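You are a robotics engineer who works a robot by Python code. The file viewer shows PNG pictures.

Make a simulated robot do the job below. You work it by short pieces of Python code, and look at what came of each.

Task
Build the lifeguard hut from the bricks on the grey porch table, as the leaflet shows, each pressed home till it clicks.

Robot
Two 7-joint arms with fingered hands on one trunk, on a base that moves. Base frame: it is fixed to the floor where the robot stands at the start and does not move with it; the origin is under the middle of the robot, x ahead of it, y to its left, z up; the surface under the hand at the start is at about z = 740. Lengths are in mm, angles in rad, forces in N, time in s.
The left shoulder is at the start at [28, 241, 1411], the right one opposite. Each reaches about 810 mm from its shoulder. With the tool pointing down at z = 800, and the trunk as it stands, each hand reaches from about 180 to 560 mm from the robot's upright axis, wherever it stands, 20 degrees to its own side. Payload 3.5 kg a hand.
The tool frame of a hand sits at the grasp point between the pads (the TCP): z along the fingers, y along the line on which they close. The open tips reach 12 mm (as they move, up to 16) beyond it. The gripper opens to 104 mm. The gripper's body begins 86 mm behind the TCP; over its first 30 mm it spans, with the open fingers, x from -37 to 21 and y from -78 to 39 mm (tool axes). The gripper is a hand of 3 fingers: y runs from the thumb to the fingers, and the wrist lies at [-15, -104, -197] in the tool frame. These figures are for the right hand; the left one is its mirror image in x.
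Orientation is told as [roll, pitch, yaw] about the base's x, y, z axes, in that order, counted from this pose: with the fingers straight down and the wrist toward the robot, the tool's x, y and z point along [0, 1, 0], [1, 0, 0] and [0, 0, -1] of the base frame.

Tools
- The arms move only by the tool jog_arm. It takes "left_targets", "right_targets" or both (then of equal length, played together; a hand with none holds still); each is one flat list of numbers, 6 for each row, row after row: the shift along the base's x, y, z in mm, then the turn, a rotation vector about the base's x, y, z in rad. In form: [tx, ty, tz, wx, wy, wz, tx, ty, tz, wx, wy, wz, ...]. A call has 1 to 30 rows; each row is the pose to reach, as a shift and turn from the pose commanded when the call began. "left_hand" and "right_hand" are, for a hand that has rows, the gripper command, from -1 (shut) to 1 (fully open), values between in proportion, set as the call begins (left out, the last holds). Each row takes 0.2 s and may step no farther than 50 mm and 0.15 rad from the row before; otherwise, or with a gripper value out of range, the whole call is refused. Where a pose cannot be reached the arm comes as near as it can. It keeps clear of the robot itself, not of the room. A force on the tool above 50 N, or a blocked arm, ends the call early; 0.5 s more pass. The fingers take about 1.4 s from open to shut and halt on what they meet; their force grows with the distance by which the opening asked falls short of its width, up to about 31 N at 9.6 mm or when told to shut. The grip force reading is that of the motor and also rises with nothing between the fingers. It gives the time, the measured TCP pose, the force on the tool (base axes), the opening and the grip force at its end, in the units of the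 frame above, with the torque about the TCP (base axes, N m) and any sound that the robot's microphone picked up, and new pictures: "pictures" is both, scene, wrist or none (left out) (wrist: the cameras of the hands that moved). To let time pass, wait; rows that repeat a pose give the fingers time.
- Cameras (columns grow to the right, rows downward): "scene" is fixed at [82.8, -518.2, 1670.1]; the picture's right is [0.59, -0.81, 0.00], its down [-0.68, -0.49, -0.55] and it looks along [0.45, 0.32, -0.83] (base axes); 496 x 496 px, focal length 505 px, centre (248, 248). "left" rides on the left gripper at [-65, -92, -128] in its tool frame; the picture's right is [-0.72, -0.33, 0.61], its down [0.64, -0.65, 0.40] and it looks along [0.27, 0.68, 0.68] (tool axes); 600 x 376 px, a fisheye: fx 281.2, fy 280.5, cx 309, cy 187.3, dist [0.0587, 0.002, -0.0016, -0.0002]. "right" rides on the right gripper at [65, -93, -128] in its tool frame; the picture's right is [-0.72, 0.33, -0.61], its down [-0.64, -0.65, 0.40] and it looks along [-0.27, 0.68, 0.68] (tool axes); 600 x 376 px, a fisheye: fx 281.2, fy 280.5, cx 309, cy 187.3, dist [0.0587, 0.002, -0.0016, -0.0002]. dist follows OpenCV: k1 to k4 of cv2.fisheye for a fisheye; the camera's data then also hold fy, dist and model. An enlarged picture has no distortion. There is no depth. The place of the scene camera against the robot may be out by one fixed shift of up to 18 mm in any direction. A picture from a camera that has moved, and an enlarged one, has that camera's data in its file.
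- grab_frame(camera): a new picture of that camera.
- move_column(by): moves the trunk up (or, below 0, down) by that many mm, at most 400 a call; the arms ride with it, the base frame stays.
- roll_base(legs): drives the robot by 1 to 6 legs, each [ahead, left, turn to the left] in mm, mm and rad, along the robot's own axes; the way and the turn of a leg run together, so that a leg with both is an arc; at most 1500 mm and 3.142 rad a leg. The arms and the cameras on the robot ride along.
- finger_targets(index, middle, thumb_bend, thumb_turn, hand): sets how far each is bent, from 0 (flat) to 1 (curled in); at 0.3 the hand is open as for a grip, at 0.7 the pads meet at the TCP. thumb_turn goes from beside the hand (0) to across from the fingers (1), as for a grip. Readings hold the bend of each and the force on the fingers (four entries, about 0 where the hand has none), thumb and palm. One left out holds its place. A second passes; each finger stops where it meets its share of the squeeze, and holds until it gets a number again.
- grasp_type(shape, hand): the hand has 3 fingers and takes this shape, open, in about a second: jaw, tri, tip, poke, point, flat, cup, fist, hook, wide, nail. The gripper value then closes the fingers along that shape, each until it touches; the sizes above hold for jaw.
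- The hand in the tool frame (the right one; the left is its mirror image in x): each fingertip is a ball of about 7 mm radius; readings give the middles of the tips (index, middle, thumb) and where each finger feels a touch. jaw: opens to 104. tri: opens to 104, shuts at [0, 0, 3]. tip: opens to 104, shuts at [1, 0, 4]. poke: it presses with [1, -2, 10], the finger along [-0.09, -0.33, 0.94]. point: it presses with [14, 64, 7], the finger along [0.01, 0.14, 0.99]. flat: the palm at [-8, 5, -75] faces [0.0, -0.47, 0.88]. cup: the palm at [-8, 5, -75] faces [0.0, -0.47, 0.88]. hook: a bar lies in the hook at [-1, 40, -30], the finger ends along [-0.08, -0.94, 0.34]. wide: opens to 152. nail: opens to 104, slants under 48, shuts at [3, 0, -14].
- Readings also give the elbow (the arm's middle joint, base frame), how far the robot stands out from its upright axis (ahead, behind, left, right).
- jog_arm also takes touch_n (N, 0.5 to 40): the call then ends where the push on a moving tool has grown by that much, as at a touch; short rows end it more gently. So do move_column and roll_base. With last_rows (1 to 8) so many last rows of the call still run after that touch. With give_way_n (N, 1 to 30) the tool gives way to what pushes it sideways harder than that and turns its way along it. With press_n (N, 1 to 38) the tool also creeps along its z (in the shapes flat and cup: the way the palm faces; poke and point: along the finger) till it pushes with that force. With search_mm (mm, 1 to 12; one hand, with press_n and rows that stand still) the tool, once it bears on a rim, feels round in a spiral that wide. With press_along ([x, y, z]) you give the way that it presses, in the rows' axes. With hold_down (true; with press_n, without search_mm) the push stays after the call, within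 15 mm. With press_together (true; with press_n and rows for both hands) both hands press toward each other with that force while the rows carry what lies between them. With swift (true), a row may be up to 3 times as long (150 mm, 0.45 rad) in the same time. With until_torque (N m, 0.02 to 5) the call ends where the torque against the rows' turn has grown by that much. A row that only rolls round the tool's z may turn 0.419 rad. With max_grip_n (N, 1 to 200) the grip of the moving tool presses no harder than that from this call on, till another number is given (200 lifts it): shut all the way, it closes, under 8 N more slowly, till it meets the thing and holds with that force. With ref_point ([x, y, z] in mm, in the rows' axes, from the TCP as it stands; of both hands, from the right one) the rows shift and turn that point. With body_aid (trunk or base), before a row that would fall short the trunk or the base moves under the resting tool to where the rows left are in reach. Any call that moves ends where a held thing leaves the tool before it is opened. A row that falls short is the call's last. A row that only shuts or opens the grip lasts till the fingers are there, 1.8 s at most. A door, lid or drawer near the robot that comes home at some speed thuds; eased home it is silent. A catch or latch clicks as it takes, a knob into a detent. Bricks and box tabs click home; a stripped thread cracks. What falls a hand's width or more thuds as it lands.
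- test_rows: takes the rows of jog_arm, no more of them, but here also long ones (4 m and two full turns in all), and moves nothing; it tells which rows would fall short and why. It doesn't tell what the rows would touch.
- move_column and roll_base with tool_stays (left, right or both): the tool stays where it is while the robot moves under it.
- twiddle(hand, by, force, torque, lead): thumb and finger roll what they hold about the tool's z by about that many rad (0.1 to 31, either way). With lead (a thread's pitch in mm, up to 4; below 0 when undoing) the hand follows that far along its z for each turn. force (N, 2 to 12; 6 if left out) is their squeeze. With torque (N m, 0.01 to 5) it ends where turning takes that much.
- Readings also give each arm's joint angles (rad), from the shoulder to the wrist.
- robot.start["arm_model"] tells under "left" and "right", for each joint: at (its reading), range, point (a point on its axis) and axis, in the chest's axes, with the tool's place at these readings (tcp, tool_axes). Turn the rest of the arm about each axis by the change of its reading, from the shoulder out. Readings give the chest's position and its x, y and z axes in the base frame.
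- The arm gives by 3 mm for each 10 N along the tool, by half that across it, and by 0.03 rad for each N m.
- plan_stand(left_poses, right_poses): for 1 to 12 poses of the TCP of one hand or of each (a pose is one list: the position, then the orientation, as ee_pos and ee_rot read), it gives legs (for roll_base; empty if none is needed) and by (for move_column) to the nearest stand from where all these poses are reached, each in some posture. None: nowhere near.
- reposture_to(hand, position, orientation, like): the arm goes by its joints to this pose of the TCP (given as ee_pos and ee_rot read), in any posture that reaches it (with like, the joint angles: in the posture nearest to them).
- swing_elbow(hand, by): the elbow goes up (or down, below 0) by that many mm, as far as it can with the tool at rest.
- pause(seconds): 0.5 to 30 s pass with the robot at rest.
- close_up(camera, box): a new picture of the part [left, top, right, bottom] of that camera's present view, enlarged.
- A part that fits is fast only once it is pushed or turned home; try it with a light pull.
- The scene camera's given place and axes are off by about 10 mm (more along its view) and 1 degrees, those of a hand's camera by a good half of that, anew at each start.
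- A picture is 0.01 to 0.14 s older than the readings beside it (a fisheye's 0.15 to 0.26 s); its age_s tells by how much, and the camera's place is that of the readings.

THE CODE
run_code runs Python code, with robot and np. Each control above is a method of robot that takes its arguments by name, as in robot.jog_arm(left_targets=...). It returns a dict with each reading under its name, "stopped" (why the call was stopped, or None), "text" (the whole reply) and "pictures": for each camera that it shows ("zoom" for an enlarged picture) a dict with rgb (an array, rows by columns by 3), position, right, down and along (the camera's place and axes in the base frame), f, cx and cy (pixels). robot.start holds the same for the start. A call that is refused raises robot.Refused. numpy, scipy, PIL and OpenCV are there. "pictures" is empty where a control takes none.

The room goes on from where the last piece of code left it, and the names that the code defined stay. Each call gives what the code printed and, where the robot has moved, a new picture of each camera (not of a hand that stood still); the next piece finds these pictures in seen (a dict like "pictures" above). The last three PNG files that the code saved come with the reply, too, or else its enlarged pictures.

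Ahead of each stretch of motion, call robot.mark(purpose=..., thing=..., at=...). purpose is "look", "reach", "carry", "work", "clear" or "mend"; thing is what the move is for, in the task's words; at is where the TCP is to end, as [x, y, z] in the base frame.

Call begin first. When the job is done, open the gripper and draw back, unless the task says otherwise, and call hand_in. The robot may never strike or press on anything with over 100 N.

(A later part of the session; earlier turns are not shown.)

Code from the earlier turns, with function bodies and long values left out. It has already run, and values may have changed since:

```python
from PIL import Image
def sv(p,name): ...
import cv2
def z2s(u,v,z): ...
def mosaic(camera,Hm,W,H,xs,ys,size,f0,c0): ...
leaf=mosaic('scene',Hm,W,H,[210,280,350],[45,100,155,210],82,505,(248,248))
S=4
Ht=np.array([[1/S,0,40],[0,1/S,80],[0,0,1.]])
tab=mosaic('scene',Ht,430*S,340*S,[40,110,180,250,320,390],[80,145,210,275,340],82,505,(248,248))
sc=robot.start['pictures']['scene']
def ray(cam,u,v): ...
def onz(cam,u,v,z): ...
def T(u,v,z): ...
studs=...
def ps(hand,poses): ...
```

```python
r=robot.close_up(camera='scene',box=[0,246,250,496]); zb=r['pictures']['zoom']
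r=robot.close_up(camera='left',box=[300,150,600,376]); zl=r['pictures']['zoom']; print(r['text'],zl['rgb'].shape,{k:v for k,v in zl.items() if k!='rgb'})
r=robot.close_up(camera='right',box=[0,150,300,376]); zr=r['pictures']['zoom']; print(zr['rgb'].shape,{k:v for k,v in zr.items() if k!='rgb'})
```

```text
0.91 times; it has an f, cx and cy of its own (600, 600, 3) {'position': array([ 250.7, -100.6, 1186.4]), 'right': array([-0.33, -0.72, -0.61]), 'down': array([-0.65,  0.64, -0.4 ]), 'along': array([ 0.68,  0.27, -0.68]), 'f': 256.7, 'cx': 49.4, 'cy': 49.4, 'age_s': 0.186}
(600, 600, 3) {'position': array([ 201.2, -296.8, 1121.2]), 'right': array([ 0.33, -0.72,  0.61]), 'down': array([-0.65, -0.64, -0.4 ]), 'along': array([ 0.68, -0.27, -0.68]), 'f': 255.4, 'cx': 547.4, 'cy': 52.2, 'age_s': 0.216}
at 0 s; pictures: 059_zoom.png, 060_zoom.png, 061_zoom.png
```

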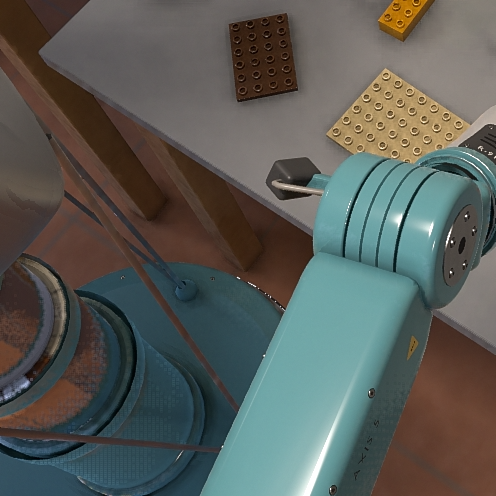

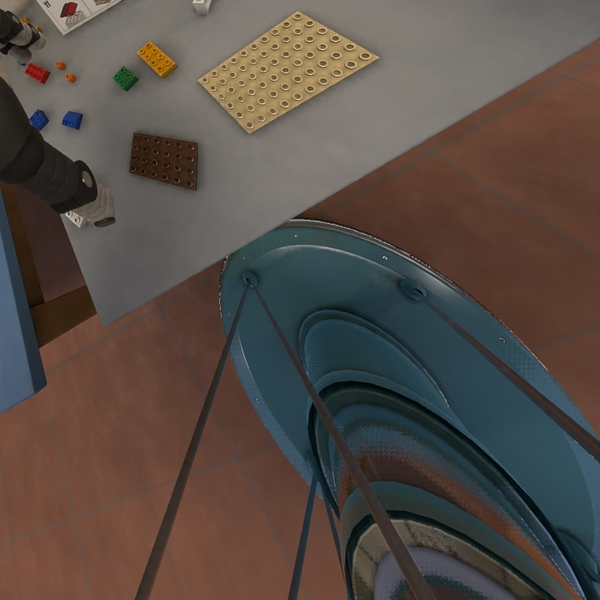

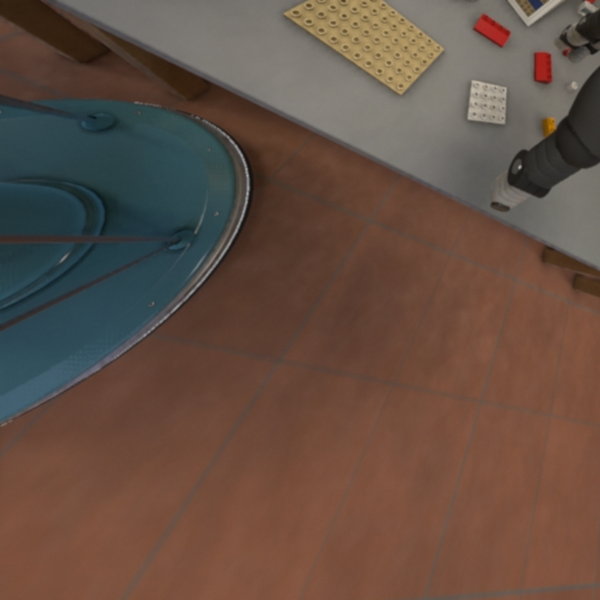

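```python
from scipy.spatial.transform import Rotation as Rot
from scipy.optimize import least_squares, minimize
from scipy import ndimage as ndi
R0=np.array([[0,1,0],[1,0,0],[0,0,-1.]]).T
def Rz(a): return Rot.from_rotvec([0,0,a]).as_matrix()
def rv(v): return Rot.from_rotvec(v).as_matrix()
def rpy2R(r): return Rot.from_euler('xyz',r).as_matrix()@R0
def R2rpy(R): return Rot.from_matrix(R@R0.T).as_euler('xyz')
def mk(R,p):
    M=np.eye(4);M[:3,:3]=R;M[:3,3]=p;return M
inv=np.linalg.inv
def ap(M,P): return np.asarray(P)@M[:3,:3].T+M[:3,3]
AM=robot.start['arm_model']
def rod(a,t):
    K=np.array([[0,-a[2],a[1]],[a[2],0,-a[0]],[-a[1],a[0],0]]);return np.eye(3)+np.sin(t)*K+(1-np.cos(t))*K@K
AMn={h:dict(at=np.array(m['at']),pt=np.array(m['point']),ax=np.array([np.array(a)/np.linalg.norm(a) for a in m['axis']]),rng=np.array(m['range']),T=mk(Rot.from_matrix(np.array(m['tool_axes']).T).as_matrix(),m['tcp'])) for h,m in AM.items()}
def fk(h,q,full=False):
    m=AMn[h];R=np.eye(3);t=np.zeros(3);pts=[];axs=[]
    for i in range(7):
        pts.append(R@m['pt'][i]+t);axs.append(R@m['ax'][i])
        Ri=rod(m['ax'][i],q[i]-m['at'][i]);t=t+R@(m['pt'][i]-Ri@m['pt'][i]);R=R@Ri
    M=mk(R,t)@m['T']
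    return (M,np.array(pts),np.array(axs)) if full else M
def chestT(r): return mk(Rot.from_matrix(np.array(r['chest axes']).T).as_matrix(),r['chest position'])
for h in('left','right'):
    M,pts,axs=fk(h,robot.start[h+'_joint angles'],True);print(h,(chestT(robot.start)@M)[:3,3],ap(chestT(robot.start),pts))
def tri(rays):
    A=np.zeros((3,3));b=np.zeros(3)
    for p,d in rays:
        M=np.eye(3)-np.outer(d,d);A+=M;b+=M@p
    X=np.linalg.solve(A,b);return X,[round(float(np.linalg.norm(np.cross(X-p,d))),1) for p,d in rays]
def rr(c,u,v): return (c['position'],ray(c,u,v))
print('anchorL',tri([rr(zb,185,290),rr(zl,250,278),rr(zr,98,121)]))
print('anchorR',tri([rr(zl,413,289),rr(zr,178,240)]))
print('leg',onz(zb,245,268,0),onz(zb,150,220,0),onz(zr,195,99,0),onz(zr,90,62,0),onz(zr,545,255,0))
print('table edge',onz(zb,38,54,740),onz(zl,102,325,740),onz(zl,598,38,740),onz(zr,598,265,740),onz(zr,100,35,740))
def plane(c,a,b):
    n=np.cross(ray(c,*a),ray(c,*b));n/=np.linalg.norm(n);return n,n@c['position']
def line_at(p1,p2,z):
    A=np.array([p1[0],p2[0],[0,0,1]]);return np.linalg.solve(A,[p1[1],p2[1],z])
# struts
sA=(plane(zl,(258,290),(420,598)),plane(zb,(180,285),(55,135)))
sB=(plane(zl,(245,290),(143,598)),plane(zb,(175,287),(65,195)))
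sC=(plane(zl,(425,298),(598,447)),plane(zr,(165,241),(0,239)))
for s in(sA,sB,sC): print([line_at(*s,z) for z in(250,500,740,900)])
```

```text
left [ 345.66  -36.23 1055.94] [[  28.3   172.8  1410.17]
 [  28.3   239.8  1410.17]
 [  49.57  232.63 1322.51]
 [ 114.87  192.2  1123.8 ]
 [ 163.56  116.44 1149.13]
 [ 241.21  -21.36 1253.22]
 [ 274.38  -21.29 1209.3 ]]
right [ 294.86 -361.71  992.23] [[  28.3  -174.2  1410.17]
 [  28.3  -241.2  1410.17]
 [ -12.24 -299.16 1353.73]
 [ -81.96 -438.48 1208.42]
 [   8.8  -430.42 1186.99]
 [ 190.35 -376.96 1189.44]
 [ 223.44 -376.91 1145.54]]
anchorL (array([174.29,  46.88, 362.15]), [7.0, 7.4, 7.7])
anchorR (array([  83.03, -168.  ,  330.19]), [4.4, 4.4])
leg [294.05 152.83   0.  ] [259.37 346.94   0.  ] [281.31 128.39   0.  ] [248.04 325.49   0.  ] [  381.83 -1156.45     0.  ]
table edge [241.75 199.62 740.  ] [220.49 192.05 740.  ] [ 254.46 -393.32  740.  ] [ 288.21 -699.9   740.  ] [235.81 -68.31 740.  ]
[array([182.09,  63.77, 250.  ]), array([174.89,  24.38, 500.  ]), array([167.99, -13.43, 740.  ]), array([163.38, -38.64, 900.  ])]
[array([182.76,  33.36, 250.  ]), array([166.19,  53.25, 500.  ]), array([150.28,  72.35, 740.  ]), array([139.67,  85.09, 900.  ])]
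[array([  80.14, -172.88,  250.  ]), array([  96.27, -157.38,  500.  ]), array([ 111.76, -142.49,  740.  ]), array([ 122.08, -132.56,  900.  ])]
at 0 s; pictures: none, as the robot has not moved
```

```python
def ik(h,Tc,q0,it=60):
    m=AMn[h];q=np.array(q0,float);lo=m['rng'][:,0]+0.05;hi=m['rng'][:,1]-0.05;mid=m['rng'].mean(1);half=(m['rng'][:,1]-m['rng'][:,0])/2
    for k in range(it):
        M,pts,axs=fk(h,q,True)
        e=np.r_[(Tc[:3,3]-M[:3,3])/200,Rot.from_matrix(Tc[:3,:3]@M[:3,:3].T).as_rotvec()]
        J=np.r_[np.cross(axs,M[:3,3]-pts).T/200,axs.T]
        Jp=J.T@inv(J@J.T+1e-3*np.eye(6))
        u=(q-mid)/half
        dq=Jp@np.clip(e,-.5,.5)+((np.eye(7)-Jp@J)@(-u**5*0.4) if k<it-8 else 0)
        q=np.clip(q+np.clip(dq,-.4,.4),lo,hi)
    M,pts,axs=fk(h,q,True)
    err=np.linalg.norm(Tc[:3,3]-M[:3,3])+200*np.linalg.norm(Rot.from_matrix(Tc[:3,:3]@M[:3,:3].T).as_rotvec())
    return q,err,pts
def standT(x,y,hd,dz): return mk(Rz(np.radians(hd)),[x,y,0])@mk(np.eye(3),[6,0,1410+dz])
def chk(h,p,st):
    C=standT(*st);Tc=inv(C)@mk(Rz(np.radians(p[3]))@R0,p[:3]);best=None
    for q0 in([0.3,0.7,-0.3,1.8,0,-1,0.4],[0.6,1.2,-0.6,1.5,0,-0.5,0.0]):
        q0=np.array(q0)
        if h=='right': q0=q0*[1,1,1,1,1,1,1]
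        q,err,pts=ik(h,Tc,q0,40)
        mg=np.min(np.minimum(q-AMn[h]['rng'][:,0],AMn[h]['rng'][:,1]-q))
        s=(err>2)*100+err-mg
        if best is None or s<best[0]: best=(s,q,err,mg,ap(C,pts[3]))
    return best
tasks=[('white1','left',(386,152,753,-57)),('white2','left',(849,192,753,-13)),('red1','left',(681,141,753,29)),('red1b','left',(681,141,753,-61)),('red2','right',(658,-479,753,20)),('blue22','left',(563,179,753,-79)),('blue22b','left',(563,179,753,11)),('bs1M','left',(516,112,753,-137)),('bs1N','left',(516,112,753,43)),('bs2M','left',(753,164,753,-64)),('brown','left',(379,-1,747,-41)),('y24','left',(513,-93,753,4)),('y12a','left',(870,120,753,0)),('y12b','right',(445,-504,753,-58)),('y12b2','right',(445,-504,753,122)),('win1','right',(552,-225,772,37)),('win2','right',(802,-488,772,17)),('rs1','left',(543,-316,753,-81)),('rs1','right',(543,-316,753,-81)),('plL','left',(409,-270,760,0)),('plL2','left',(409,-140,760,0)),('plLhi','left',(409,-250,920,0)),('plL-90','left',(409,-270,760,-90)),('plR','right',(409,-270,760,0)),('plR2','right',(409,-140,760,0)),('plRhi','right',(409,-250,920,0))]
stands=[(0,0,0,-250),(60,-100,-40,-300),(60,-100,-20,-300),(60,-100,0,-300),(60,-100,20,-300)]
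for nm,h,p in tasks:
    s='%-8s %-5s'%(nm,h)
    for st in stands:
        b=chk(h,p,st); s+=' | e%4.0f m%.2f ez%4.0f'%(b[2],b[3],b[4][2])
    print(s)
```

```text
white1   left  | e   0 m0.59 ez 971 | e   0 m0.11 ez1185 | e   0 m0.14 ez1173 | e   0 m0.33 ez1013 | e   0 m0.65 ez 943
white2   left  | e 542 m0.45 ez1179 | e   0 m0.67 ez 988 | e 551 m0.05 ez1217 | e 176 m0.45 ez1003 | e 303 m0.07 ez1027
red1     left  | e 233 m0.05 ez1114 | e   0 m0.49 ez 915 | e   0 m0.48 ez 858 | e   0 m0.65 ez 926 | e  58 m0.05 ez1035
red1b    left  | e 285 m0.05 ez1055 | e   0 m0.77 ez 941 | e   0 m0.94 ez 979 | e   7 m0.10 ez1032 | e 271 m0.48 ez 947
red2     right | e 914 m0.05 ez1379 | e 428 m0.05 ez1141 | e 181 m0.05 ez1035 | e   0 m0.94 ez 961 | e   0 m1.10 ez1056
blue22   left  | e   0 m0.52 ez1024 | e   0 m0.59 ez1203 | e   0 m0.85 ez 987 | e   0 m0.71 ez 972 | e  20 m0.12 ez1028
blue22b  left  | e   0 m0.76 ez 947 | e   0 m0.23 ez 850 | e   0 m0.40 ez 983 | e   0 m0.71 ez 931 | e   0 m0.73 ez 940
bs1M     left  | e 164 m0.30 ez 996 | e   0 m0.71 ez1169 | e   0 m0.49 ez1010 | e   0 m0.36 ez1008 | e  56 m0.14 ez1013
bs1N     left  | e   0 m0.36 ez 916 | e   0 m0.07 ez 812 | e   0 m0.27 ez 809 | e   0 m0.28 ez 826 | e   0 m0.31 ez 882
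bs2M     left  | e 319 m0.45 ez1113 | e   0 m0.85 ez1020 | e  20 m0.12 ez1033 | e 291 m0.51 ez1033 | e 217 m0.45 ez1011
brown    left  | e   0 m0.65 ez 904 | e 178 m0.05 ez 928 | e  63 m0.05 ez 939 | e   0 m0.19 ez 923 | e   0 m0.48 ez 887
y24      left  | e   0 m0.19 ez 995 | e   0 m0.18 ez 807 | e   0 m0.30 ez 816 | e   0 m0.38 ez 906 | e   0 m0.25 ez 946
y12a     left  | e 600 m0.05 ez1145 | e   0 m0.74 ez 969 | e 220 m0.05 ez 989 | e 429 m0.45 ez 941 | e 413 m0.45 ez1021
y12b     right | e   0 m0.60 ez 894 | e   0 m0.50 ez 925 | e   0 m0.35 ez 840 | e   0 m0.33 ez 813 | e   0 m0.19 ez 830
y12b2    right | e  84 m0.05 ez1056 | e 387 m0.05 ez1175 | e   9 m0.09 ez1032 | e   0 m0.36 ez1019 | e   0 m0.81 ez1135
win1     right | e   0 m1.05 ez 995 | e  28 m0.05 ez1008 | e   0 m0.57 ez 963 | e   0 m0.77 ez 943 | e   0 m0.42 ez1003
win2     right | e 281 m0.45 ez1053 | e 422 m0.49 ez 983 | e 279 m0.45 ez 986 | e 345 m0.05 ez1068 | e  34 m0.53 ez1007
rs1      left  | e 285 m0.23 ez1021 | e   0 m0.90 ez 939 | e   0 m0.54 ez 961 | e 238 m0.05 ez1058 | e 289 m0.62 ez 984
rs1      right | e   0 m0.37 ez 939 | e  83 m0.07 ez 965 | e   0 m0.16 ez 945 | e   0 m0.13 ez 867 | e   0 m0.13 ez 841
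plL      left  | e 115 m0.05 ez 970 | e   0 m0.16 ez 823 | e   0 m0.16 ez 843 | e   0 m0.10 ez 922 | e 153 m0.05 ez 895
plL2     left  | e   0 m0.18 ez 960 | e   0 m0.08 ez 817 | e   0 m0.27 ez 813 | e   0 m0.26 ez 825 | e   0 m0.26 ez 912
plLhi    left  | e 119 m0.05 ez1120 | e   0 m0.29 ez1233 | e   0 m0.42 ez1212 | e   0 m0.13 ez1177 | e 137 m0.05 ez1146
plL-90   left  | e 171 m0.52 ez 998 | e   0 m0.41 ez 930 | e   0 m0.74 ez 920 | e   0 m0.36 ez 947 | e  74 m0.05 ez 970
plR      right | e   0 m0.45 ez 989 | e   0 m0.55 ez 919 | e   0 m0.43 ez 918 | e   0 m0.14 ez 920 | e  93 m0.05 ez 882
plR2     right | e   0 m0.48 ez 930 | e   0 m0.23 ez 915 | e   0 m0.39 ez 909 | e   0 m0.29 ez 812 | e   0 m0.10 ez 809
plRhi    right | e   0 m0.18 ez1088 | e   0 m0.52 ez1108 | e   0 m0.29 ez1129 | e  34 m0.05 ez1135 | e 210 m0.05 ez1096
at 0 s; pictures: none, as the robot has not moved
```

```python
def fkv(h,Q):
    m=AMn[h];N=len(Q);R=np.tile(np.eye(3),(N,1,1));t=np.zeros((N,3));pts=[];axs=[]
    for i in range(7):
        a=m['ax'][i];p=m['pt'][i]
        pts.append(R@p+t);axs.append(R@a)
        K=np.array([[0,-a[2],a[1]],[a[2],0,-a[0]],[-a[1],a[0],0]]);th=(Q[:,i]-m['at'][i])[:,None,None]
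        Ri=np.eye(3)+np.sin(th)*K+(1-np.cos(th))*(K@K)
        t=t+np.einsum('nij,nj->ni',R,p-Ri@p);R=R@Ri
    return R@m['T'][:3,:3],R@m['T'][:3,3]+t,np.stack(pts,1),np.stack(axs,1)
def ikv(h,Ts,Q,it=45):
    m=AMn[h];Q=Q.copy();lo=m['rng'][:,0]+0.03;hi=m['rng'][:,1]-0.03
    for k in range(it+1):
        R,p,pts,axs=fkv(h,Q)
        e=np.c_[(Ts[:,:3,3]-p)/200,Rot.from_matrix(Ts[:,:3,:3]@R.transpose(0,2,1)).as_rotvec()]
        if k==it: break
        J=np.concatenate([np.cross(axs,p[:,None]-pts)/200,axs],2).transpose(0,2,1)
        Jp=J.transpose(0,2,1)@inv(J@J.transpose(0,2,1)+(1e-2 if k<it-10 else 1e-3)*np.eye(6))
        g=np.exp(-(Q-lo)/0.35)-np.exp(-(hi-Q)/0.35)
        dq=np.einsum('nij,nj->ni',Jp,np.clip(e,-.4,.4))
        if k<it-8: dq+=np.einsum('nij,nj->ni',np.eye(7)-Jp@J,g*0.35)
        Q=np.clip(Q+np.clip(dq,-.3,.3),lo,hi)
    err=200*(np.linalg.norm(e[:,:3],axis=1)+np.linalg.norm(e[:,3:],axis=1))
    mg=np.minimum(Q-m['rng'][:,0],m['rng'][:,1]-Q).min(1)
    return Q,err,mg,pts
SEEDS=np.array([[0.3,0.7,-0.3,1.8,0,-1,0.4],[0.8,0.6,-0.8,1.2,0.5,-1.0,0.0],[0.2,1.2,-0.2,1.9,0.5,-0.8,1.0],[0.9,0.3,-0.3,1.0,-0.3,-1.0,-0.8]])
def score(h,p,stands):
    Tw=mk(Rz(np.radians(p[3]))@R0,p[:3]);Ts=np.array([inv(standT(*s))@Tw for s in stands]);out=np.full(len(stands),-1.)
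    for sd in SEEDS:
        Q,err,mg,pts=ikv(h,Ts,np.tile(sd,(len(Ts),1)))
        ok=(err<2)&(np.hypot(pts[:,3,0],pts[:,3,1])>215)
        out=np.maximum(out,np.where(ok,mg,-1))
    return out
import itertools,time
t0=time.time()
stands=[s for s in itertools.product([0,60],[-200,-130,-60,10,80],[-60,-45,-30,-15,0,15,30],[-150,-220,-290])]
SC={}
for nm,h,p in tasks: SC[(nm,h)]=score(h,p,stands)
print(time.time()-t0)
def best(keys,n=5):
    s=np.min([SC[k] for k in keys],0);i=np.argsort(-s)[:n];print([k[0] for k in keys],[(stands[j],round(s[j],2)) for j in i if s[j]>0])
L=lambda *a:[(x,'left') for x in a];Rr=lambda *a:[(x,'right') for x in a]
best(L('plL','plL2'))
best(L('plL','plL2','white1','white2','red1'))
best(L('plL','plL2','red1','blue22','bs1M','bs2M'))
best(L('plL','y12a','y24'))
best(Rr('plR','plR2','red2'))
best(Rr('plR','plRhi','win2','win1'))
best(L('plL','plL2','blue22','bs1M')+Rr('plR','red2'))
best(L('white2'));best(L('y12a'));best(Rr('win2'))
```

```text
17.30015730857849
['plL', 'plL2'] [((0, -200, -15, -150), np.float64(0.57)), ((60, -200, -15, -150), np.float64(0.52)), ((0, -200, -30, -150), np.float64(0.52)), ((0, -130, -30, -150), np.float64(0.52)), ((0, -130, -45, -150), np.float64(0.48))]
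['plL', 'plL2', 'white1', 'white2', 'red1'] [((60, 10, -60, -150), np.float64(0.35)), ((60, 80, -60, -150), np.float64(0.35)), ((60, -60, -45, -220), np.float64(0.25)), ((60, -60, -60, -220), np.float64(0.19)), ((60, 10, -60, -220), np.float64(0.19))]
['plL', 'plL2', 'red1', 'blue22', 'bs1M', 'bs2M'] [((60, 80, -60, -150), np.float64(0.36)), ((60, 10, -45, -150), np.float64(0.35)), ((60, 10, -60, -150), np.float64(0.35)), ((0, 80, -60, -220), np.float64(0.28)), ((0, 10, -60, -220), np.float64(0.27))]
['plL', 'y12a', 'y24'] [((60, 80, -60, -150), np.float64(0.4)), ((60, 10, -60, -150), np.float64(0.35)), ((60, -130, -45, -220), np.float64(0.28)), ((60, -60, -45, -220), np.float64(0.25)), ((60, -60, -60, -220), np.float64(0.24))]
['plR', 'plR2', 'red2'] [((60, -200, 15, -150), np.float64(0.53)), ((0, -200, 30, -150), np.float64(0.51)), ((60, -130, 15, -150), np.float64(0.45)), ((0, -130, 30, -150), np.float64(0.44)), ((0, -200, 15, -220), np.float64(0.43))]
['plR', 'plRhi', 'win2', 'win1'] []
['plL', 'plL2', 'blue22', 'bs1M', 'plR', 'red2'] [((60, -200, 0, -290), np.float64(0.24)), ((60, -130, 0, -290), np.float64(0.19)), ((60, -130, 0, -220), np.float64(0.19)), ((60, -200, 0, -220), np.float64(0.17)), ((60, -200, -15, -290), np.float64(0.14))]
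['white2'] [((60, 80, -45, -290), np.float64(1.02)), ((60, 80, -60, -220), np.float64(1.02)), ((60, 10, -45, -290), np.float64(0.98)), ((60, 10, -60, -220), np.float64(0.93)), ((60, 80, -60, -290), np.float64(0.89))]
['y12a'] [((60, 80, -60, -290), np.float64(1.14)), ((60, 10, -60, -290), np.float64(0.99)), ((60, 10, -60, -220), np.float64(0.93)), ((60, -60, -60, -290), np.float64(0.92)), ((60, 80, -60, -220), np.float64(0.92))]
['win2'] [((60, -200, 30, -290), np.float64(0.9)), ((60, -130, 30, -290), np.float64(0.65)), ((60, -200, 30, -220), np.float64(0.63))]
at 0 s; pictures: none, as the robot has not moved
```

```python
za=robot.close_up(camera='scene',box=[0,0,200,200])['pictures']['zoom']
zc=robot.close_up(camera='left',box=[80,230,300,376])['pictures']['zoom']
opts={'white1':[(386,152,753,-57),(386,152,753,-147)],'white2':[(849,192,753,-13)],'red1':[(681,141,753,29),(681,141,753,-61)],'red2':[(658,-479,753,20),(658,-479,753,-70)],'blue22':[(563,179,753,-79),(563,179,753,11)],'bs1':[(516,112,753,-137)],'bs2':[(753,164,753,-64)],'brown':[(379,-1,747,-41)],'y24':[(513,-93,753,4),(513,-93,753,-86)],'y12a':[(870,120,753,-15)],'y12b':[(445,-504,753,-58)],'win1':[(552,-225,772,37),(552,-225,772,-143)],'pl':[(409,-270,760,0)],'pl2':[(409,-140,760,0)],'plhi':[(409,-230,860,0)],'pl-90':[(409,-270,760,-90)]}
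stands=[s for s in itertools.product([55],[-170,-130,-90,-50,-10],[-70,-60,-50,-40],[-160,-190,-220,-250])]
S2={k:np.array([score('left',p,stands) for p in v]) for k,v in opts.items()}
tot=np.min([v.max(0) for v in S2.values()],0)
for j in np.argsort(-tot)[:5]: print(stands[j],round(tot[j],2),{k:list(np.round(v[:,j],2).tolist()) for k,v in S2.items()})
```

```text
(55, -170, -70, -160) -1.0 {'white1': [0.08, 0.68], 'white2': [-1.0], 'red1': [0.57, 0.27], 'red2': [0.64, 1.03], 'blue22': [0.44, 0.28], 'bs1': [0.75], 'bs2': [-1.0], 'brown': [0.38], 'y24': [0.23, 0.68], 'y12a': [-1.0], 'y12b': [0.86], 'win1': [0.31, 0.63], 'pl': [0.36], 'pl2': [0.23], 'plhi': [-1.0], 'pl-90': [0.36]}
(55, -170, -70, -190) -1.0 {'white1': [0.1, 0.68], 'white2': [-1.0], 'red1': [0.55, 0.54], 'red2': [0.53, 1.16], 'blue22': [0.45, 0.26], 'bs1': [0.77], 'bs2': [-1.0], 'brown': [0.38], 'y24': [0.2, 0.58], 'y12a': [-1.0], 'y12b': [0.76], 'win1': [0.26, 0.79], 'pl': [0.25], 'pl2': [0.11], 'plhi': [-1.0], 'pl-90': [0.25]}
(55, -170, -70, -220) -1.0 {'white1': [0.13, 0.67], 'white2': [-1.0], 'red1': [0.55, 0.56], 'red2': [0.5, 1.22], 'blue22': [0.42, 0.28], 'bs1': [0.78], 'bs2': [-1.0], 'brown': [0.3], 'y24': [0.13, 0.48], 'y12a': [-1.0], 'y12b': [0.67], 'win1': [0.22, 0.79], 'pl': [0.15], 'pl2': [-1.0], 'plhi': [-1.0], 'pl-90': [0.15]}
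(55, -170, -70, -250) -1.0 {'white1': [0.15, 0.66], 'white2': [-1.0], 'red1': [0.58, 0.58], 'red2': [0.47, 1.13], 'blue22': [0.36, 0.3], 'bs1': [0.74], 'bs2': [-1.0], 'brown': [0.21], 'y24': [0.03, 0.4], 'y12a': [-1.0], 'y12b': [0.59], 'win1': [0.15, 0.72], 'pl': [0.05], 'pl2': [-1.0], 'plhi': [-1.0], 'pl-90': [0.05]}
(55, -170, -60, -160) -1.0 {'white1': [0.16, 0.83], 'white2': [-1.0], 'red1': [0.67, 0.62], 'red2': [-1.0, 0.75], 'blue22': [0.69, 0.38], 'bs1': [0.92], 'bs2': [-1.0], 'brown': [0.43], 'y24': [0.37, 0.67], 'y12a': [-1.0], 'y12b': [0.9], 'win1': [0.3, 0.95], 'pl': [0.42], 'pl2': [0.25], 'plhi': [-1.0], 'pl-90': [0.42]}
at 0 s; pictures: 062_zoom.png, 063_zoom.png
```

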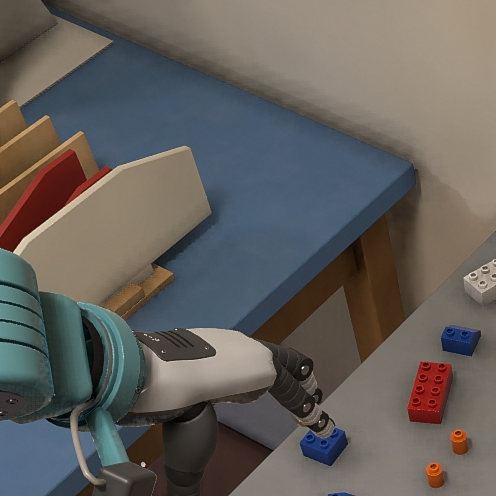

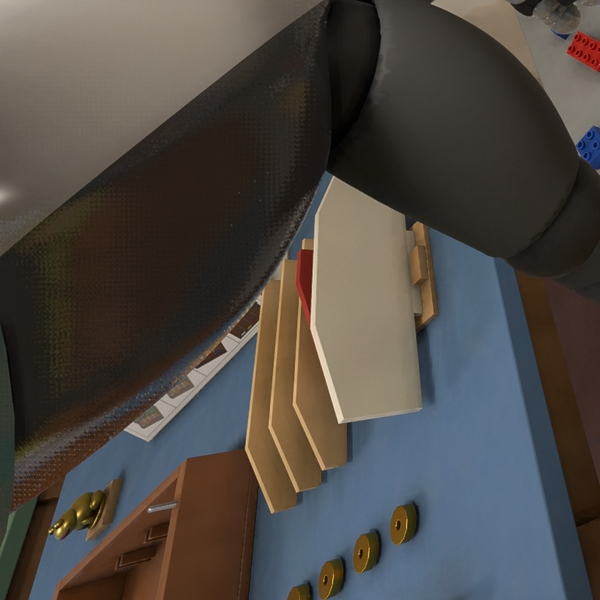

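```python
print(tri([rr(za,120,166),rr(zc,315,215)]),tri([rr(za,212,212),rr(zc,405,215)]),onz(za,415,167,760),onz(za,235,330,760),onz(zc,520,330,760))
def show(keys,n=4):
    tot=np.min([S2[k].max(0) for k in keys],0)
    for j in np.argsort(-tot)[:n]: print(stands[j],round(tot[j],2),{k:list(np.round(v[:,j],2).tolist()) for k,v in S2.items()})
show([k for k in S2 if k not in('plhi',)],3)
print()
show([k for k in S2 if k not in('plhi','red2')],3)
```

```text
(array([653.13, 514.77, 870.03]), [6.5, 6.5]) (array([882.51, 785.38, 534.26]), [31.8, 31.8]) [931.62 376.46 760.  ] [624.99 353.84 760.  ] [425.31 320.71 760.  ]
(55, -50, -70, -190) 0.17 {'white1': [0.39, 0.6], 'white2': [0.41], 'red1': [0.56, 0.88], 'red2': [-1.0, 0.17], 'blue22': [0.77, 0.19], 'bs1': [0.89], 'bs2': [0.59], 'brown': [0.19], 'y24': [0.29, 0.48], 'y12a': [0.51], 'y12b': [0.85], 'win1': [0.24, 0.98], 'pl': [0.29], 'pl2': [0.23], 'plhi': [-1.0], 'pl-90': [0.43]}
(55, -90, -60, -220) 0.09 {'white1': [0.4, 0.54], 'white2': [0.47], 'red1': [0.67, 0.88], 'red2': [-1.0, 0.42], 'blue22': [0.86, 0.29], 'bs1': [0.79], 'bs2': [0.64], 'brown': [0.09], 'y24': [0.21, 0.43], 'y12a': [0.54], 'y12b': [0.77], 'win1': [0.2, 0.94], 'pl': [0.27], 'pl2': [0.13], 'plhi': [-1.0], 'pl-90': [0.36]}
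(55, -50, -70, -220) 0.08 {'white1': [0.4, 0.5], 'white2': [0.66], 'red1': [0.55, 0.87], 'red2': [-1.0, 0.59], 'blue22': [0.76, 0.15], 'bs1': [0.8], 'bs2': [0.77], 'brown': [0.08], 'y24': [0.18, 0.39], 'y12a': [0.71], 'y12b': [0.89], 'win1': [0.21, 0.96], 'pl': [0.24], 'pl2': [0.13], 'plhi': [-1.0], 'pl-90': [0.33]}

(55, -10, -70, -160) 0.28 {'white1': [0.47, 0.62], 'white2': [0.39], 'red1': [0.6, 0.92], 'red2': [-1.0, -1.0], 'blue22': [0.83, 0.28], 'bs1': [0.94], 'bs2': [0.62], 'brown': [0.28], 'y24': [0.45, 0.59], 'y12a': [0.36], 'y12b': [0.65], 'win1': [0.28, 0.97], 'pl': [0.32], 'pl2': [0.39], 'plhi': [-1.0], 'pl-90': [0.62]}
(55, -50, -70, -190) 0.19 {'white1': [0.39, 0.6], 'white2': [0.41], 'red1': [0.56, 0.88], 'red2': [-1.0, 0.17], 'blue22': [0.77, 0.19], 'bs1': [0.89], 'bs2': [0.59], 'brown': [0.19], 'y24': [0.29, 0.48], 'y12a': [0.51], 'y12b': [0.85], 'win1': [0.24, 0.98], 'pl': [0.29], 'pl2': [0.23], 'plhi': [-1.0], 'pl-90': [0.43]}
(55, -50, -60, -190) 0.17 {'white1': [0.43, 0.55], 'white2': [0.48], 'red1': [0.67, 0.94], 'red2': [-1.0, -1.0], 'blue22': [0.91, 0.36], 'bs1': [0.89], 'bs2': [0.68], 'brown': [0.17], 'y24': [0.37, 0.53], 'y12a': [0.45], 'y12b': [0.59], 'win1': [0.23, 0.95], 'pl': [0.29], 'pl2': [0.32], 'plhi': [-1.0], 'pl-90': [0.54]}
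at 0 s; pictures: none, as the robot has not moved
```

```python
def zoom(camera,box): return robot.close_up(camera=camera,box=[float(b) for b in box])['pictures']['zoom']
z1=zoom('right',[70,100,200,230]); print(z1['f'],z1['cx'],z1['cy'],z1['along'],z1['rgb'].shape)
z2=zoom('right',[180,85,270,175]); print(z2['f'],z2['cx'],z2['cy'],z2['along'])
z3=zoom('left',[380,255,470,345]); print(z3['f'],z3['cx'],z3['cy'],z3['along'])
```

```text
857.0 947.1 390.8 [ 0.68 -0.27 -0.68] (600, 600, 3)
1631.8 827.2 664.7 [ 0.68 -0.27 -0.68]
1371.8 -358.7 -341.9 [ 0.68  0.27 -0.68]
at 0 s; pictures: 064_zoom.png, 065_zoom.png, 066_zoom.png
```

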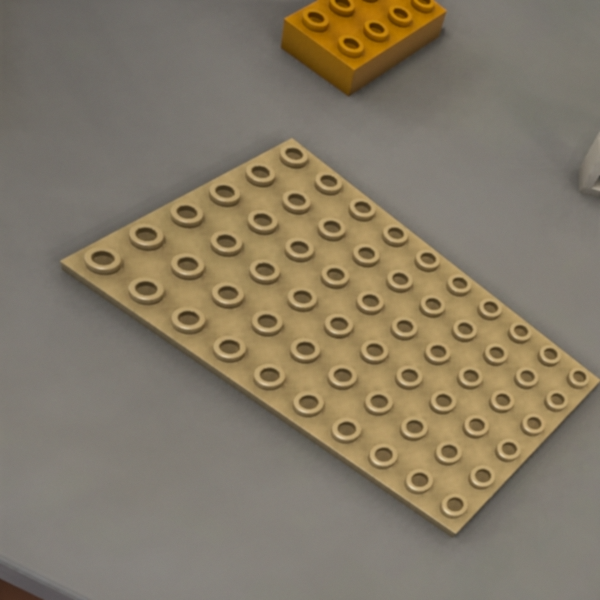

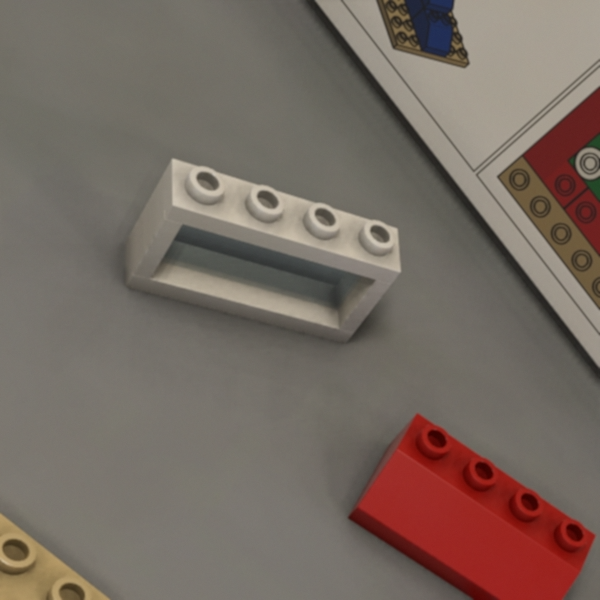

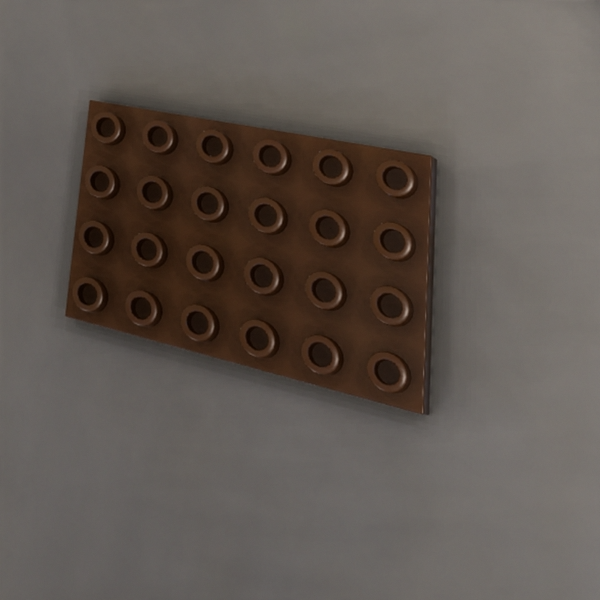

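```python
LIB=r'''
PI=16.0;HB=19.2;HP=6.4;HS=3.6;RI=2.9;RO=4.7;GAP=0.1;LIP=3.4
def seg(a,b,step=2.5,trim=1.5):
    a=np.array(a,float);b=np.array(b,float);L=np.linalg.norm(b-a);n=max(2,int((L-2*trim)/step)+1);s=np.linspace(trim,L-trim,n) if L>2*trim+.5 else np.array([L/2])
    return a+np.outer(s/L,b-a),np.tile((b-a)/L,(len(s),1))
def circ(c,r,n=14):
    t=np.arange(n)*2*np.pi/n+0.1
    return np.array(c)+r*np.c_[np.cos(t),np.sin(t),0*t],np.c_[-np.sin(t),np.cos(t),0*t]
def model(kind,nx,ny,h):
    a=nx*PI/2-GAP;b=ny*PI/2-GAP;E=[]
    st=[((i-(nx-1)/2)*PI,(j-(ny-1)/2)*PI) for i in range(nx) for j in range(ny)]
    pl=[[0,0,1,h],[0,0,-1,0],[1,0,0,a],[-1,0,0,a],[0,1,0,b],[0,-1,0,b]]
    step=2.5 if nx*ny<20 else 4
    if kind=='round':
        E.append((*circ((0,0,h),7.8,24),1));E.append((*circ((0,0,0),7.8,24),3))
        pl=pl[:2]+[[np.cos(t),np.sin(t),0,7.6] for t in np.arange(16)*np.pi/8]
    else:
        prof=[(-a,0),(a,0),(a,h),(-a,h)]
        if kind=='slope':
            st=[s for s in st if s[0]<0];prof=[(-a,0),(a,0),(a,LIP),(0,h),(-a,h)]
            n=np.array([h-LIP,0,a]);n=n/np.linalg.norm(n);pl.append([*n,n[2]*h])
        for k,(x,z) in enumerate(prof):
            x2,z2=prof[(k+1)%len(prof)]
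            E.append((*seg((x,-b,z),(x,b,z),step),3 if z==0 else 1))
            for y in(-b,b): E.append((*seg((x,y,z),(x2,y,z2),step),3 if z==0 and z2==0 else (2 if x==x2 else 1)))
    for x,y in st:
        E.append((*circ((x,y,h+HS),RI,12),0))
        E.append((*circ((x,y,h+HS),RO,12),4))
    P=np.concatenate([e[0] for e in E]);Tn=np.concatenate([e[1] for e in E]);ty=np.concatenate([np.full(len(e[0]),e[2]) for e in E])
    return dict(kind=kind,nx=nx,ny=ny,h=h,P=P,Tn=Tn,ty=ty,pl=np.array(pl,float),st=np.array(st),box=np.array([[x,y,z] for x in(-a,a) for y in(-b,b) for z in(0,h+HS)]))
def hidden(Pw,C,m,T):
    Ti=inv(T);p=ap(Ti,Pw);d=ap(Ti,C)-p;d/=np.linalg.norm(d,axis=1)[:,None]
    n=m['pl'][:,:3];off=m['pl'][:,3]-0.15
    num=off-p@n.T;den=d@n.T
    with np.errstate(divide='ignore',invalid='ignore'): t=num/den
    tin=np.where(den<0,t,-1e9).max(1);tout=np.where(den>0,t,1e9).min(1)
    hid=(tout>np.maximum(tin,0)+1e-3)
    for zz in(m['h']+0.3,m['h']+HS/2,m['h']+HS-0.3):
        t=(zz-p[:,2])/d[:,2];q=p[:,:2]+t[:,None]*d[:,:2]
        hid|=(t>0.05)&(np.linalg.norm(q[:,None]-m['st'][None],axis=2).min(1)<RO+0.3)
    return hid
def camT(p): return mk(Rot.from_matrix(np.c_[p['right'],p['down'],p['along']]).as_matrix(),p['position'])
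def d6(x): return mk(rv(x[3:6]),x[:3])
def v6(M): return np.r_[M[:3,3],Rot.from_matrix(M[:3,:3]).as_rotvec()]
def mkview(cam,p):
    im=np.sqrt(p['rgb'].astype(np.float32)+8)*16
    return dict(cam=cam,rgb=p['rgb'],im=im,f=p['f'],cx=p['cx'],cy=p['cy'],Tg=camT(p),cache={})
def Tcam(v): return v['Tg']@d6(DC[v['cam']])
def proj(v,Pw,Tc=None):
    q=ap(inv(Tcam(v) if Tc is None else Tc),Pw);return np.stack([v['cx']+v['f']*q[...,0]/q[...,2],v['cy']+v['f']*q[...,1]/q[...,2]],-1)
def rawproj(cam,Tc,Pw):
    q=ap(inv(Tc),Pw)
    if cam=='scene': return np.c_[248+505*q[:,0]/q[:,2],248+505*q[:,1]/q[:,2]]
    r=np.hypot(q[:,0],q[:,1]);th=np.arctan2(r,q[:,2]);td=th*(1+0.0587*th**2+0.002*th**4-0.0016*th**6-0.0002*th**8)
    return np.c_[309+281.2*td*q[:,0]/r,187.3+280.5*td*q[:,1]/r]
def look(cam,Pw,pad=8,minsz=0):
    """enlarged view round the world points Pw"""
    Tg=camT(robot.start['pictures']['scene']) if cam=='scene' else toolT(cam)@MOUNT[cam]
    uv=rawproj(cam,Tg@d6(DC[cam]),np.array(Pw,float));W,H=(496,496) if cam=='scene' else (600,376)
    lo=uv.min(0)-pad;hi=uv.max(0)+pad;c=(lo+hi)/2;s=np.maximum((hi-lo)/2,minsz/2)
    lo=np.maximum(c-s,0);hi=np.minimum(c+s,[W,H])
    if (hi-lo).min()<12: return None
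    return mkview(cam,zoom(cam,[*lo,*hi]))
def blur(v,s):
    s=round(max(s,0.6),1)
    if s not in v['cache']: v['cache'][s]=cv2.GaussianBlur(v['im'],(0,0),s)
    return v['cache'][s]
def samp(im,uv):
    sh=uv.shape[:-1];u=uv.reshape(-1,2).astype(np.float32);n=len(u);k=-n%1000
    u=np.r_[u,np.zeros((k,2),np.float32)].reshape(-1,1000,2)
    o=cv2.remap(im,u[...,0],u[...,1],cv2.INTER_LINEAR,borderMode=cv2.BORDER_REPLICATE)
    return o.reshape(-1,o.shape[-1] if o.ndim==3 else 1)[:n].reshape(*sh,-1)
def visible(v,m,T,occ=(),types=(0,1,2,4)):
    Pw=ap(T,m['P']);C=Tcam(v)[:3,3];ok=np.isin(m['ty'],types)
    ok&=~hidden(Pw,C,m,T)
    for m2,T2 in occ: ok&=~hidden(Pw,C,m2,T2)
    # outer stud rim: only the far side (a silhouette)
    o=m['ty']==4;rad=np.c_[m['Tn'][:,1],-m['Tn'][:,0],0*o]@T[:3,:3].T;d=C-Pw;d/=np.linalg.norm(d,axis=1)[:,None]
    ok&=~(o&((rad*d).sum(1)>0.0))
    uv=proj(v,Pw);h,w=v['im'].shape[:2];ok&=(uv[:,0]>4)&(uv[:,0]<w-5)&(uv[:,1]>4)&(uv[:,1]<h-5)
    if 'mask' in v:
        ok&=samp(v['mask'],uv)[:,0]<0.5
    return np.where(ok)[0]
def normals(v,m,T,idx):
    Pw=ap(T,m['P'][idx]);uv=proj(v,Pw);t=proj(v,Pw+0.1*m['Tn'][idx]@T[:3,:3].T)-uv;t/=np.linalg.norm(t,axis=1)[:,None]+1e-9
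    return uv,np.c_[t[:,1],-t[:,0]]
def scale(v,T): return v['f']/ap(inv(Tcam(v)),T[:3,3])[2]
def coarse(v,m,T,rng=8,yaws=(0,),occ=(),step=0.7,types=(0,1,2,4)):
    sc_=scale(v,T);im=blur(v,0.35*sc_);gx=cv2.Sobel(im,-1,1,0)/8*sc_;gy=cv2.Sobel(im,-1,0,1)/8*sc_
    J=cv2.GaussianBlur(np.dstack([(gx*gx).sum(2),(gx*gy).sum(2),(gy*gy).sum(2)]),(0,0),max(0.5,0.15*sc_))
    g=np.arange(-rng,rng+.01,step);G=np.array([(x,y,0) for x in g for y in g])@T[:3,:3].T;best=(-1,)
    for a in yaws:
        T2=T@mk(Rz(np.radians(a)),[0,0,0]);idx=visible(v,m,T2,occ,types)
        if len(idx)>500: idx=idx[np.linspace(0,len(idx)-1,500).astype(int)]
        uv,n=normals(v,m,T2,idx);j=samp(J,proj(v,ap(T2,m['P'][idx])[None]+G[:,None]))
        mag=np.sqrt(np.maximum(j[...,0]*n[:,0]**2+2*j[...,1]*n[:,0]*n[:,1]+j[...,2]*n[:,1]**2,0))
        tan=np.sqrt(np.maximum(j[...,0]*n[:,1]**2-2*j[...,1]*n[:,0]*n[:,1]+j[...,2]*n[:,0]**2,0))
        s=(np.maximum(mag-tan,0)/(mag+12)).mean(1);k=s.argmax()
        if s[k]>best[0]: T3=T2.copy();T3[:3,3]+=G[k];best=(s[k],T3)
    return best
def match(v,m,T,W=1.0,occ=(),types=(0,1,2,4)):
    idx=visible(v,m,T,occ,types)
    if len(idx)<3: return None
    sc_=scale(v,T);uv,n=normals(v,m,T,idx);im=blur(v,min(0.12*sc_,1.5))
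    Wp=max(W*sc_,2.0);s=np.linspace(-Wp,Wp,25);ds=s[1]-s[0];base=uv[:,None]+s[None,:,None]*n[:,None]
    g=np.linalg.norm(samp(im,base+0.5*n[:,None])-samp(im,base-0.5*n[:,None]),axis=2)
    pk=(g[:,1:-1]>=g[:,:-2])&(g[:,1:-1]>g[:,2:]);w=np.where(pk,g[:,1:-1]*np.exp(-(s[1:-1]/Wp)**2*1.0),0);k=w.argmax(1)+1;r=np.arange(len(k))
    a,b,c=g[r,k-1],g[r,k],g[r,k+1];off=s[k]+ds*0.5*(a-c)/np.minimum(a-2*b+c,-1e-6)
    ok=(w.max(1)>0)&(b>1.5)
    return dict(v=v,m=m,idx=idx[ok],P=m['P'][idx[ok]],uv=(uv+off[:,None]*n)[ok],n=n[ok],w=(np.minimum(b/8,1)*np.array([1,1,.7,.4,.5])[m['ty'][idx]])[ok]/sc_,sc=sc_,nvis=len(idx))
def resid(M,T,Tc=None): return ((proj(M['v'],ap(T,M['P']),Tc)-M['uv'])*M['n']).sum(1)*M['w']
def fit(vs,m,T,dof=(0,1,5),occ=(),Ws=(1.3,0.9,0.6,0.5),types=(0,1,2,4),prior=None):
    dof=list(dof);T0=T
    for W in Ws:
        Ms=[x for x in (match(v,m,T,W,occ,types) for v in vs) if x is not None]
        def upd(x):
            d=np.zeros(6);d[dof]=x;d[3:]/=30;return T@d6(d)
        def F(x):
            r=[resid(M,upd(x)) for M in Ms]
            if prior is not None: r.append(v6(inv(T0)@upd(x))*prior)
            return np.concatenate(r)
        T=upd(least_squares(F,np.zeros(len(dof)),loss='cauchy',f_scale=0.12*W/0.5).x)
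    r=np.concatenate([resid(M,T)/M['w']/M['sc'] for M in Ms])
    return T,dict(n=len(r),nvis=sum(M['nvis'] for M in Ms),inl=round(float((abs(r)<0.25).sum()/sum(M['nvis'] for M in Ms)),2),med=round(float(np.median(abs(r))),3)),Ms
def overlay(v,items,size=None,types=(0,1,2,3,4)):
    im=v['rgb'].astype(np.uint8).copy()
    for it in items:
        m,T=it[:2];idx=visible(v,m,T,[(a[0],a[1]) for a in items if a is not it],types)
        for u in proj(v,ap(T,m['P'][idx])): cv2.circle(im,(int(round(u[0]*16)),int(round(u[1]*16))),16,(0,255,255) if len(it)<3 else it[2],-1,cv2.LINE_AA,4)
    return im if size is None else cv2.resize(im,(size,size),interpolation=cv2.INTER_AREA)
def sheet(ims,name='o.png',cols=3):
    h=max(i.shape[0] for i in ims);w=max(i.shape[1] for i in ims);cols=min(cols,len(ims));rows=-(-len(ims)//cols);o=np.zeros((rows*h,cols*w,3),np.uint8)
    for k,i in enumerate(ims): o[k//cols*h:k//cols*h+i.shape[0],k%cols*w:k%cols*w+i.shape[1]]=i
    Image.fromarray(o).save(name)
def pose(x,y,z,yaw): return mk(Rz(np.radians(yaw)),[x,y,z])
def pr(T): return np.round(np.r_[T[:3,3],np.degrees(Rot.from_matrix(T[:3,:3]).as_euler('xyz'))],2)
def toolT(h,r=None):
    r=r or LAST;return mk(rpy2R(r[h+'_ee_rot']),r[h+'_ee_pos'])
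'''
open('lib1.py','w').write(LIB);exec(LIB)
LAST=dict(robot.start)
DC={c:np.zeros(6) for c in('scene','left','right')}
MOUNT={h:inv(toolT(h))@camT(robot.start['pictures'][h]) for h in('left','right')}
print(MOUNT)
KIND=dict(base=('box',10,6,3.2),white1=('box',2,4,HB),white2=('box',2,4,HB),red1=('box',2,4,HB),red2=('box',2,4,HB),blue22=('box',2,2,HB),bslope1=('slope',2,2,HB),bslope2=('slope',2,2,HB),brown=('box',6,4,HP),yel24=('box',2,4,HB),yel12a=('box',2,1,HB),yel12b=('box',2,1,HB),or1=('round',1,1,HB),or2=('round',1,1,HB),win1=('box',4,1,2*HB),win2=('box',4,1,2*HB),wplate=('box',4,4,HP),rs1=('slope',2,4,HB),rs2=('slope',2,4,HB),green=('box',2,2,HB),wround=('round',1,1,HB),yel22=('box',2,2,HB),rs22=('slope',2,2,HB))
MD={k:model(*v) for k,v in KIND.items()}
YAW0=dict(base=90.3,white1=32.6,white2=76.7,red1=-61,red2=-70.3,blue22=10.6,bslope1=-47,bslope2=26,brown=49,yel24=-85.7,yel12a=89,yel12b=32,or1=0,or2=0,win1=-53.4,win2=-72.9,wplate=28,rs1=-171,rs2=116.7,green=7.4,wround=0,yel22=-20.8,rs22=144.6)
PS={}
for k,(pts,zz) in studs.items():
    P=np.array([T(u,v,740+KIND[k][3]+HS) for u,v in pts]);c=P.mean(0)
    if k=='base': c=(P[1]+P[2])/2+np.array([0,-24,0])
    if k=='blue22': c=c+Rz(np.radians(10.6))@[8,0,0]
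    if KIND[k][0]=='slope': c=c+Rz(np.radians(YAW0[k]))@[8,0,0]
    PS[k]=pose(c[0],c[1],740,YAW0[k])
VS={};ims=[]
for k in PS:
    v=look('scene',ap(PS[k],MD[k]['box']),pad=6,minsz=60);VS[k]=v
    s,T1=coarse(v,MD[k],PS[k],3,(-6,-3,0,3,6) if KIND[k][0]!='round' else (0,))
    T2,info,_=fit([v],MD[k],T1,dof=(0,1,5) if KIND[k][0]!='round' else (0,1));PS[k]=T2
    print(k,pr(T2)[[0,1,5]],round(s,2),info)
    if k in('base','white1','bslope1','win1','wplate','or1'): ims.append(overlay(v,[(MD[k],T2)]))
sheet(ims)
```

```text
{'left': array([[  -0.72,    0.64,    0.27,  -63.67],
       [  -0.33,   -0.65,    0.68,  -93.56],
       [   0.62,    0.4 ,    0.68, -129.27],
       [   0.  ,    0.  ,    0.  ,    1.  ]]), 'right': array([[  -0.72,   -0.64,   -0.27,   64.56],
       [   0.33,   -0.65,    0.68,  -92.64],
       [  -0.61,    0.4 ,    0.68, -129.06],
       [   0.  ,    0.  ,    0.  ,    1.  ]])}
base [ 397.68 -195.14   89.7 ] 0.4 {'n': 994, 'nvis': 1212, 'inl': 0.57, 'med': 0.152}
white1 [386.34 153.8   33.19] 0.64 {'n': 237, 'nvis': 239, 'inl': 0.81, 'med': 0.132}
white2 [850.78 193.32  77.55] 0.62 {'n': 234, 'nvis': 234, 'inl': 0.71, 'med': 0.173}
red1 [682.93 142.66 -61.02] 0.64 {'n': 237, 'nvis': 237, 'inl': 0.8, 'med': 0.141}
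red2 [ 659.29 -479.4   -70.57] 0.65 {'n': 237, 'nvis': 239, 'inl': 0.84, 'med': 0.09}
blue22 [571.2  182.6   10.71] 0.47 {'n': 126, 'nvis': 141, 'inl': 0.65, 'med': 0.135}
bslope1 [522.58 107.86 -45.07] 0.58 {'n': 103, 'nvis': 109, 'inl': 0.7, 'med': 0.121}
bslope2 [761.34 168.45  21.31] 0.58 {'n': 110, 'nvis': 113, 'inl': 0.71, 'med': 0.163}
brown [380.11  -0.18  48.96] 0.63 {'n': 515, 'nvis': 518, 'inl': 0.88, 'med': 0.097}
yel24 [513.96 -91.51 -85.09] 0.64 {'n': 234, 'nvis': 239, 'inl': 0.81, 'med': 0.105}
yel12a [871.22 121.57  90.23] 0.63 {'n': 92, 'nvis': 93, 'inl': 0.66, 'med': 0.152}
yel12b [ 445.59 -504.3    32.08] 0.65 {'n': 89, 'nvis': 93, 'inl': 0.67, 'med': 0.147}
or1 [648.89  76.91   0.  ] 0.69 {'n': 39, 'nvis': 40, 'inl': 0.68, 'med': 0.108}
or2 [603.49  69.01   0.  ] 0.7 {'n': 41, 'nvis': 41, 'inl': 0.68, 'med': 0.147}
win1 [ 552.24 -224.82  -53.74] 0.7 {'n': 178, 'nvis': 180, 'inl': 0.8, 'med': 0.136}
win2 [ 802.35 -488.22  -73.08] 0.66 {'n': 178, 'nvis': 179, 'inl': 0.77, 'med': 0.112}
wplate [ 415.85 -383.67   27.3 ] 0.66 {'n': 394, 'nvis': 395, 'inl': 0.78, 'med': 0.123}
rs1 [ 535.34 -317.21 -171.05] 0.64 {'n': 173, 'nvis': 184, 'inl': 0.68, 'med': 0.122}
rs2 [ 548.34 -441.11  116.67] 0.6 {'n': 178, 'nvis': 184, 'inl': 0.74, 'med': 0.129}
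green [521.83 -26.81   9.94] 0.6 {'n': 140, 'nvis': 141, 'inl': 0.7, 'med': 0.118}
wround [ 559.02 -521.24    0.  ] 0.73 {'n': 42, 'nvis': 42, 'inl': 0.9, 'med': 0.092}
yel22 [794.75 104.16 -20.49] 0.65 {'n': 139, 'nvis': 139, 'inl': 0.7, 'med': 0.172}
rs22 [ 869.   -473.46  144.93] 0.6 {'n': 104, 'nvis': 109, 'inl': 0.68, 'med': 0.153}
at 0 s; pictures: o.png
```

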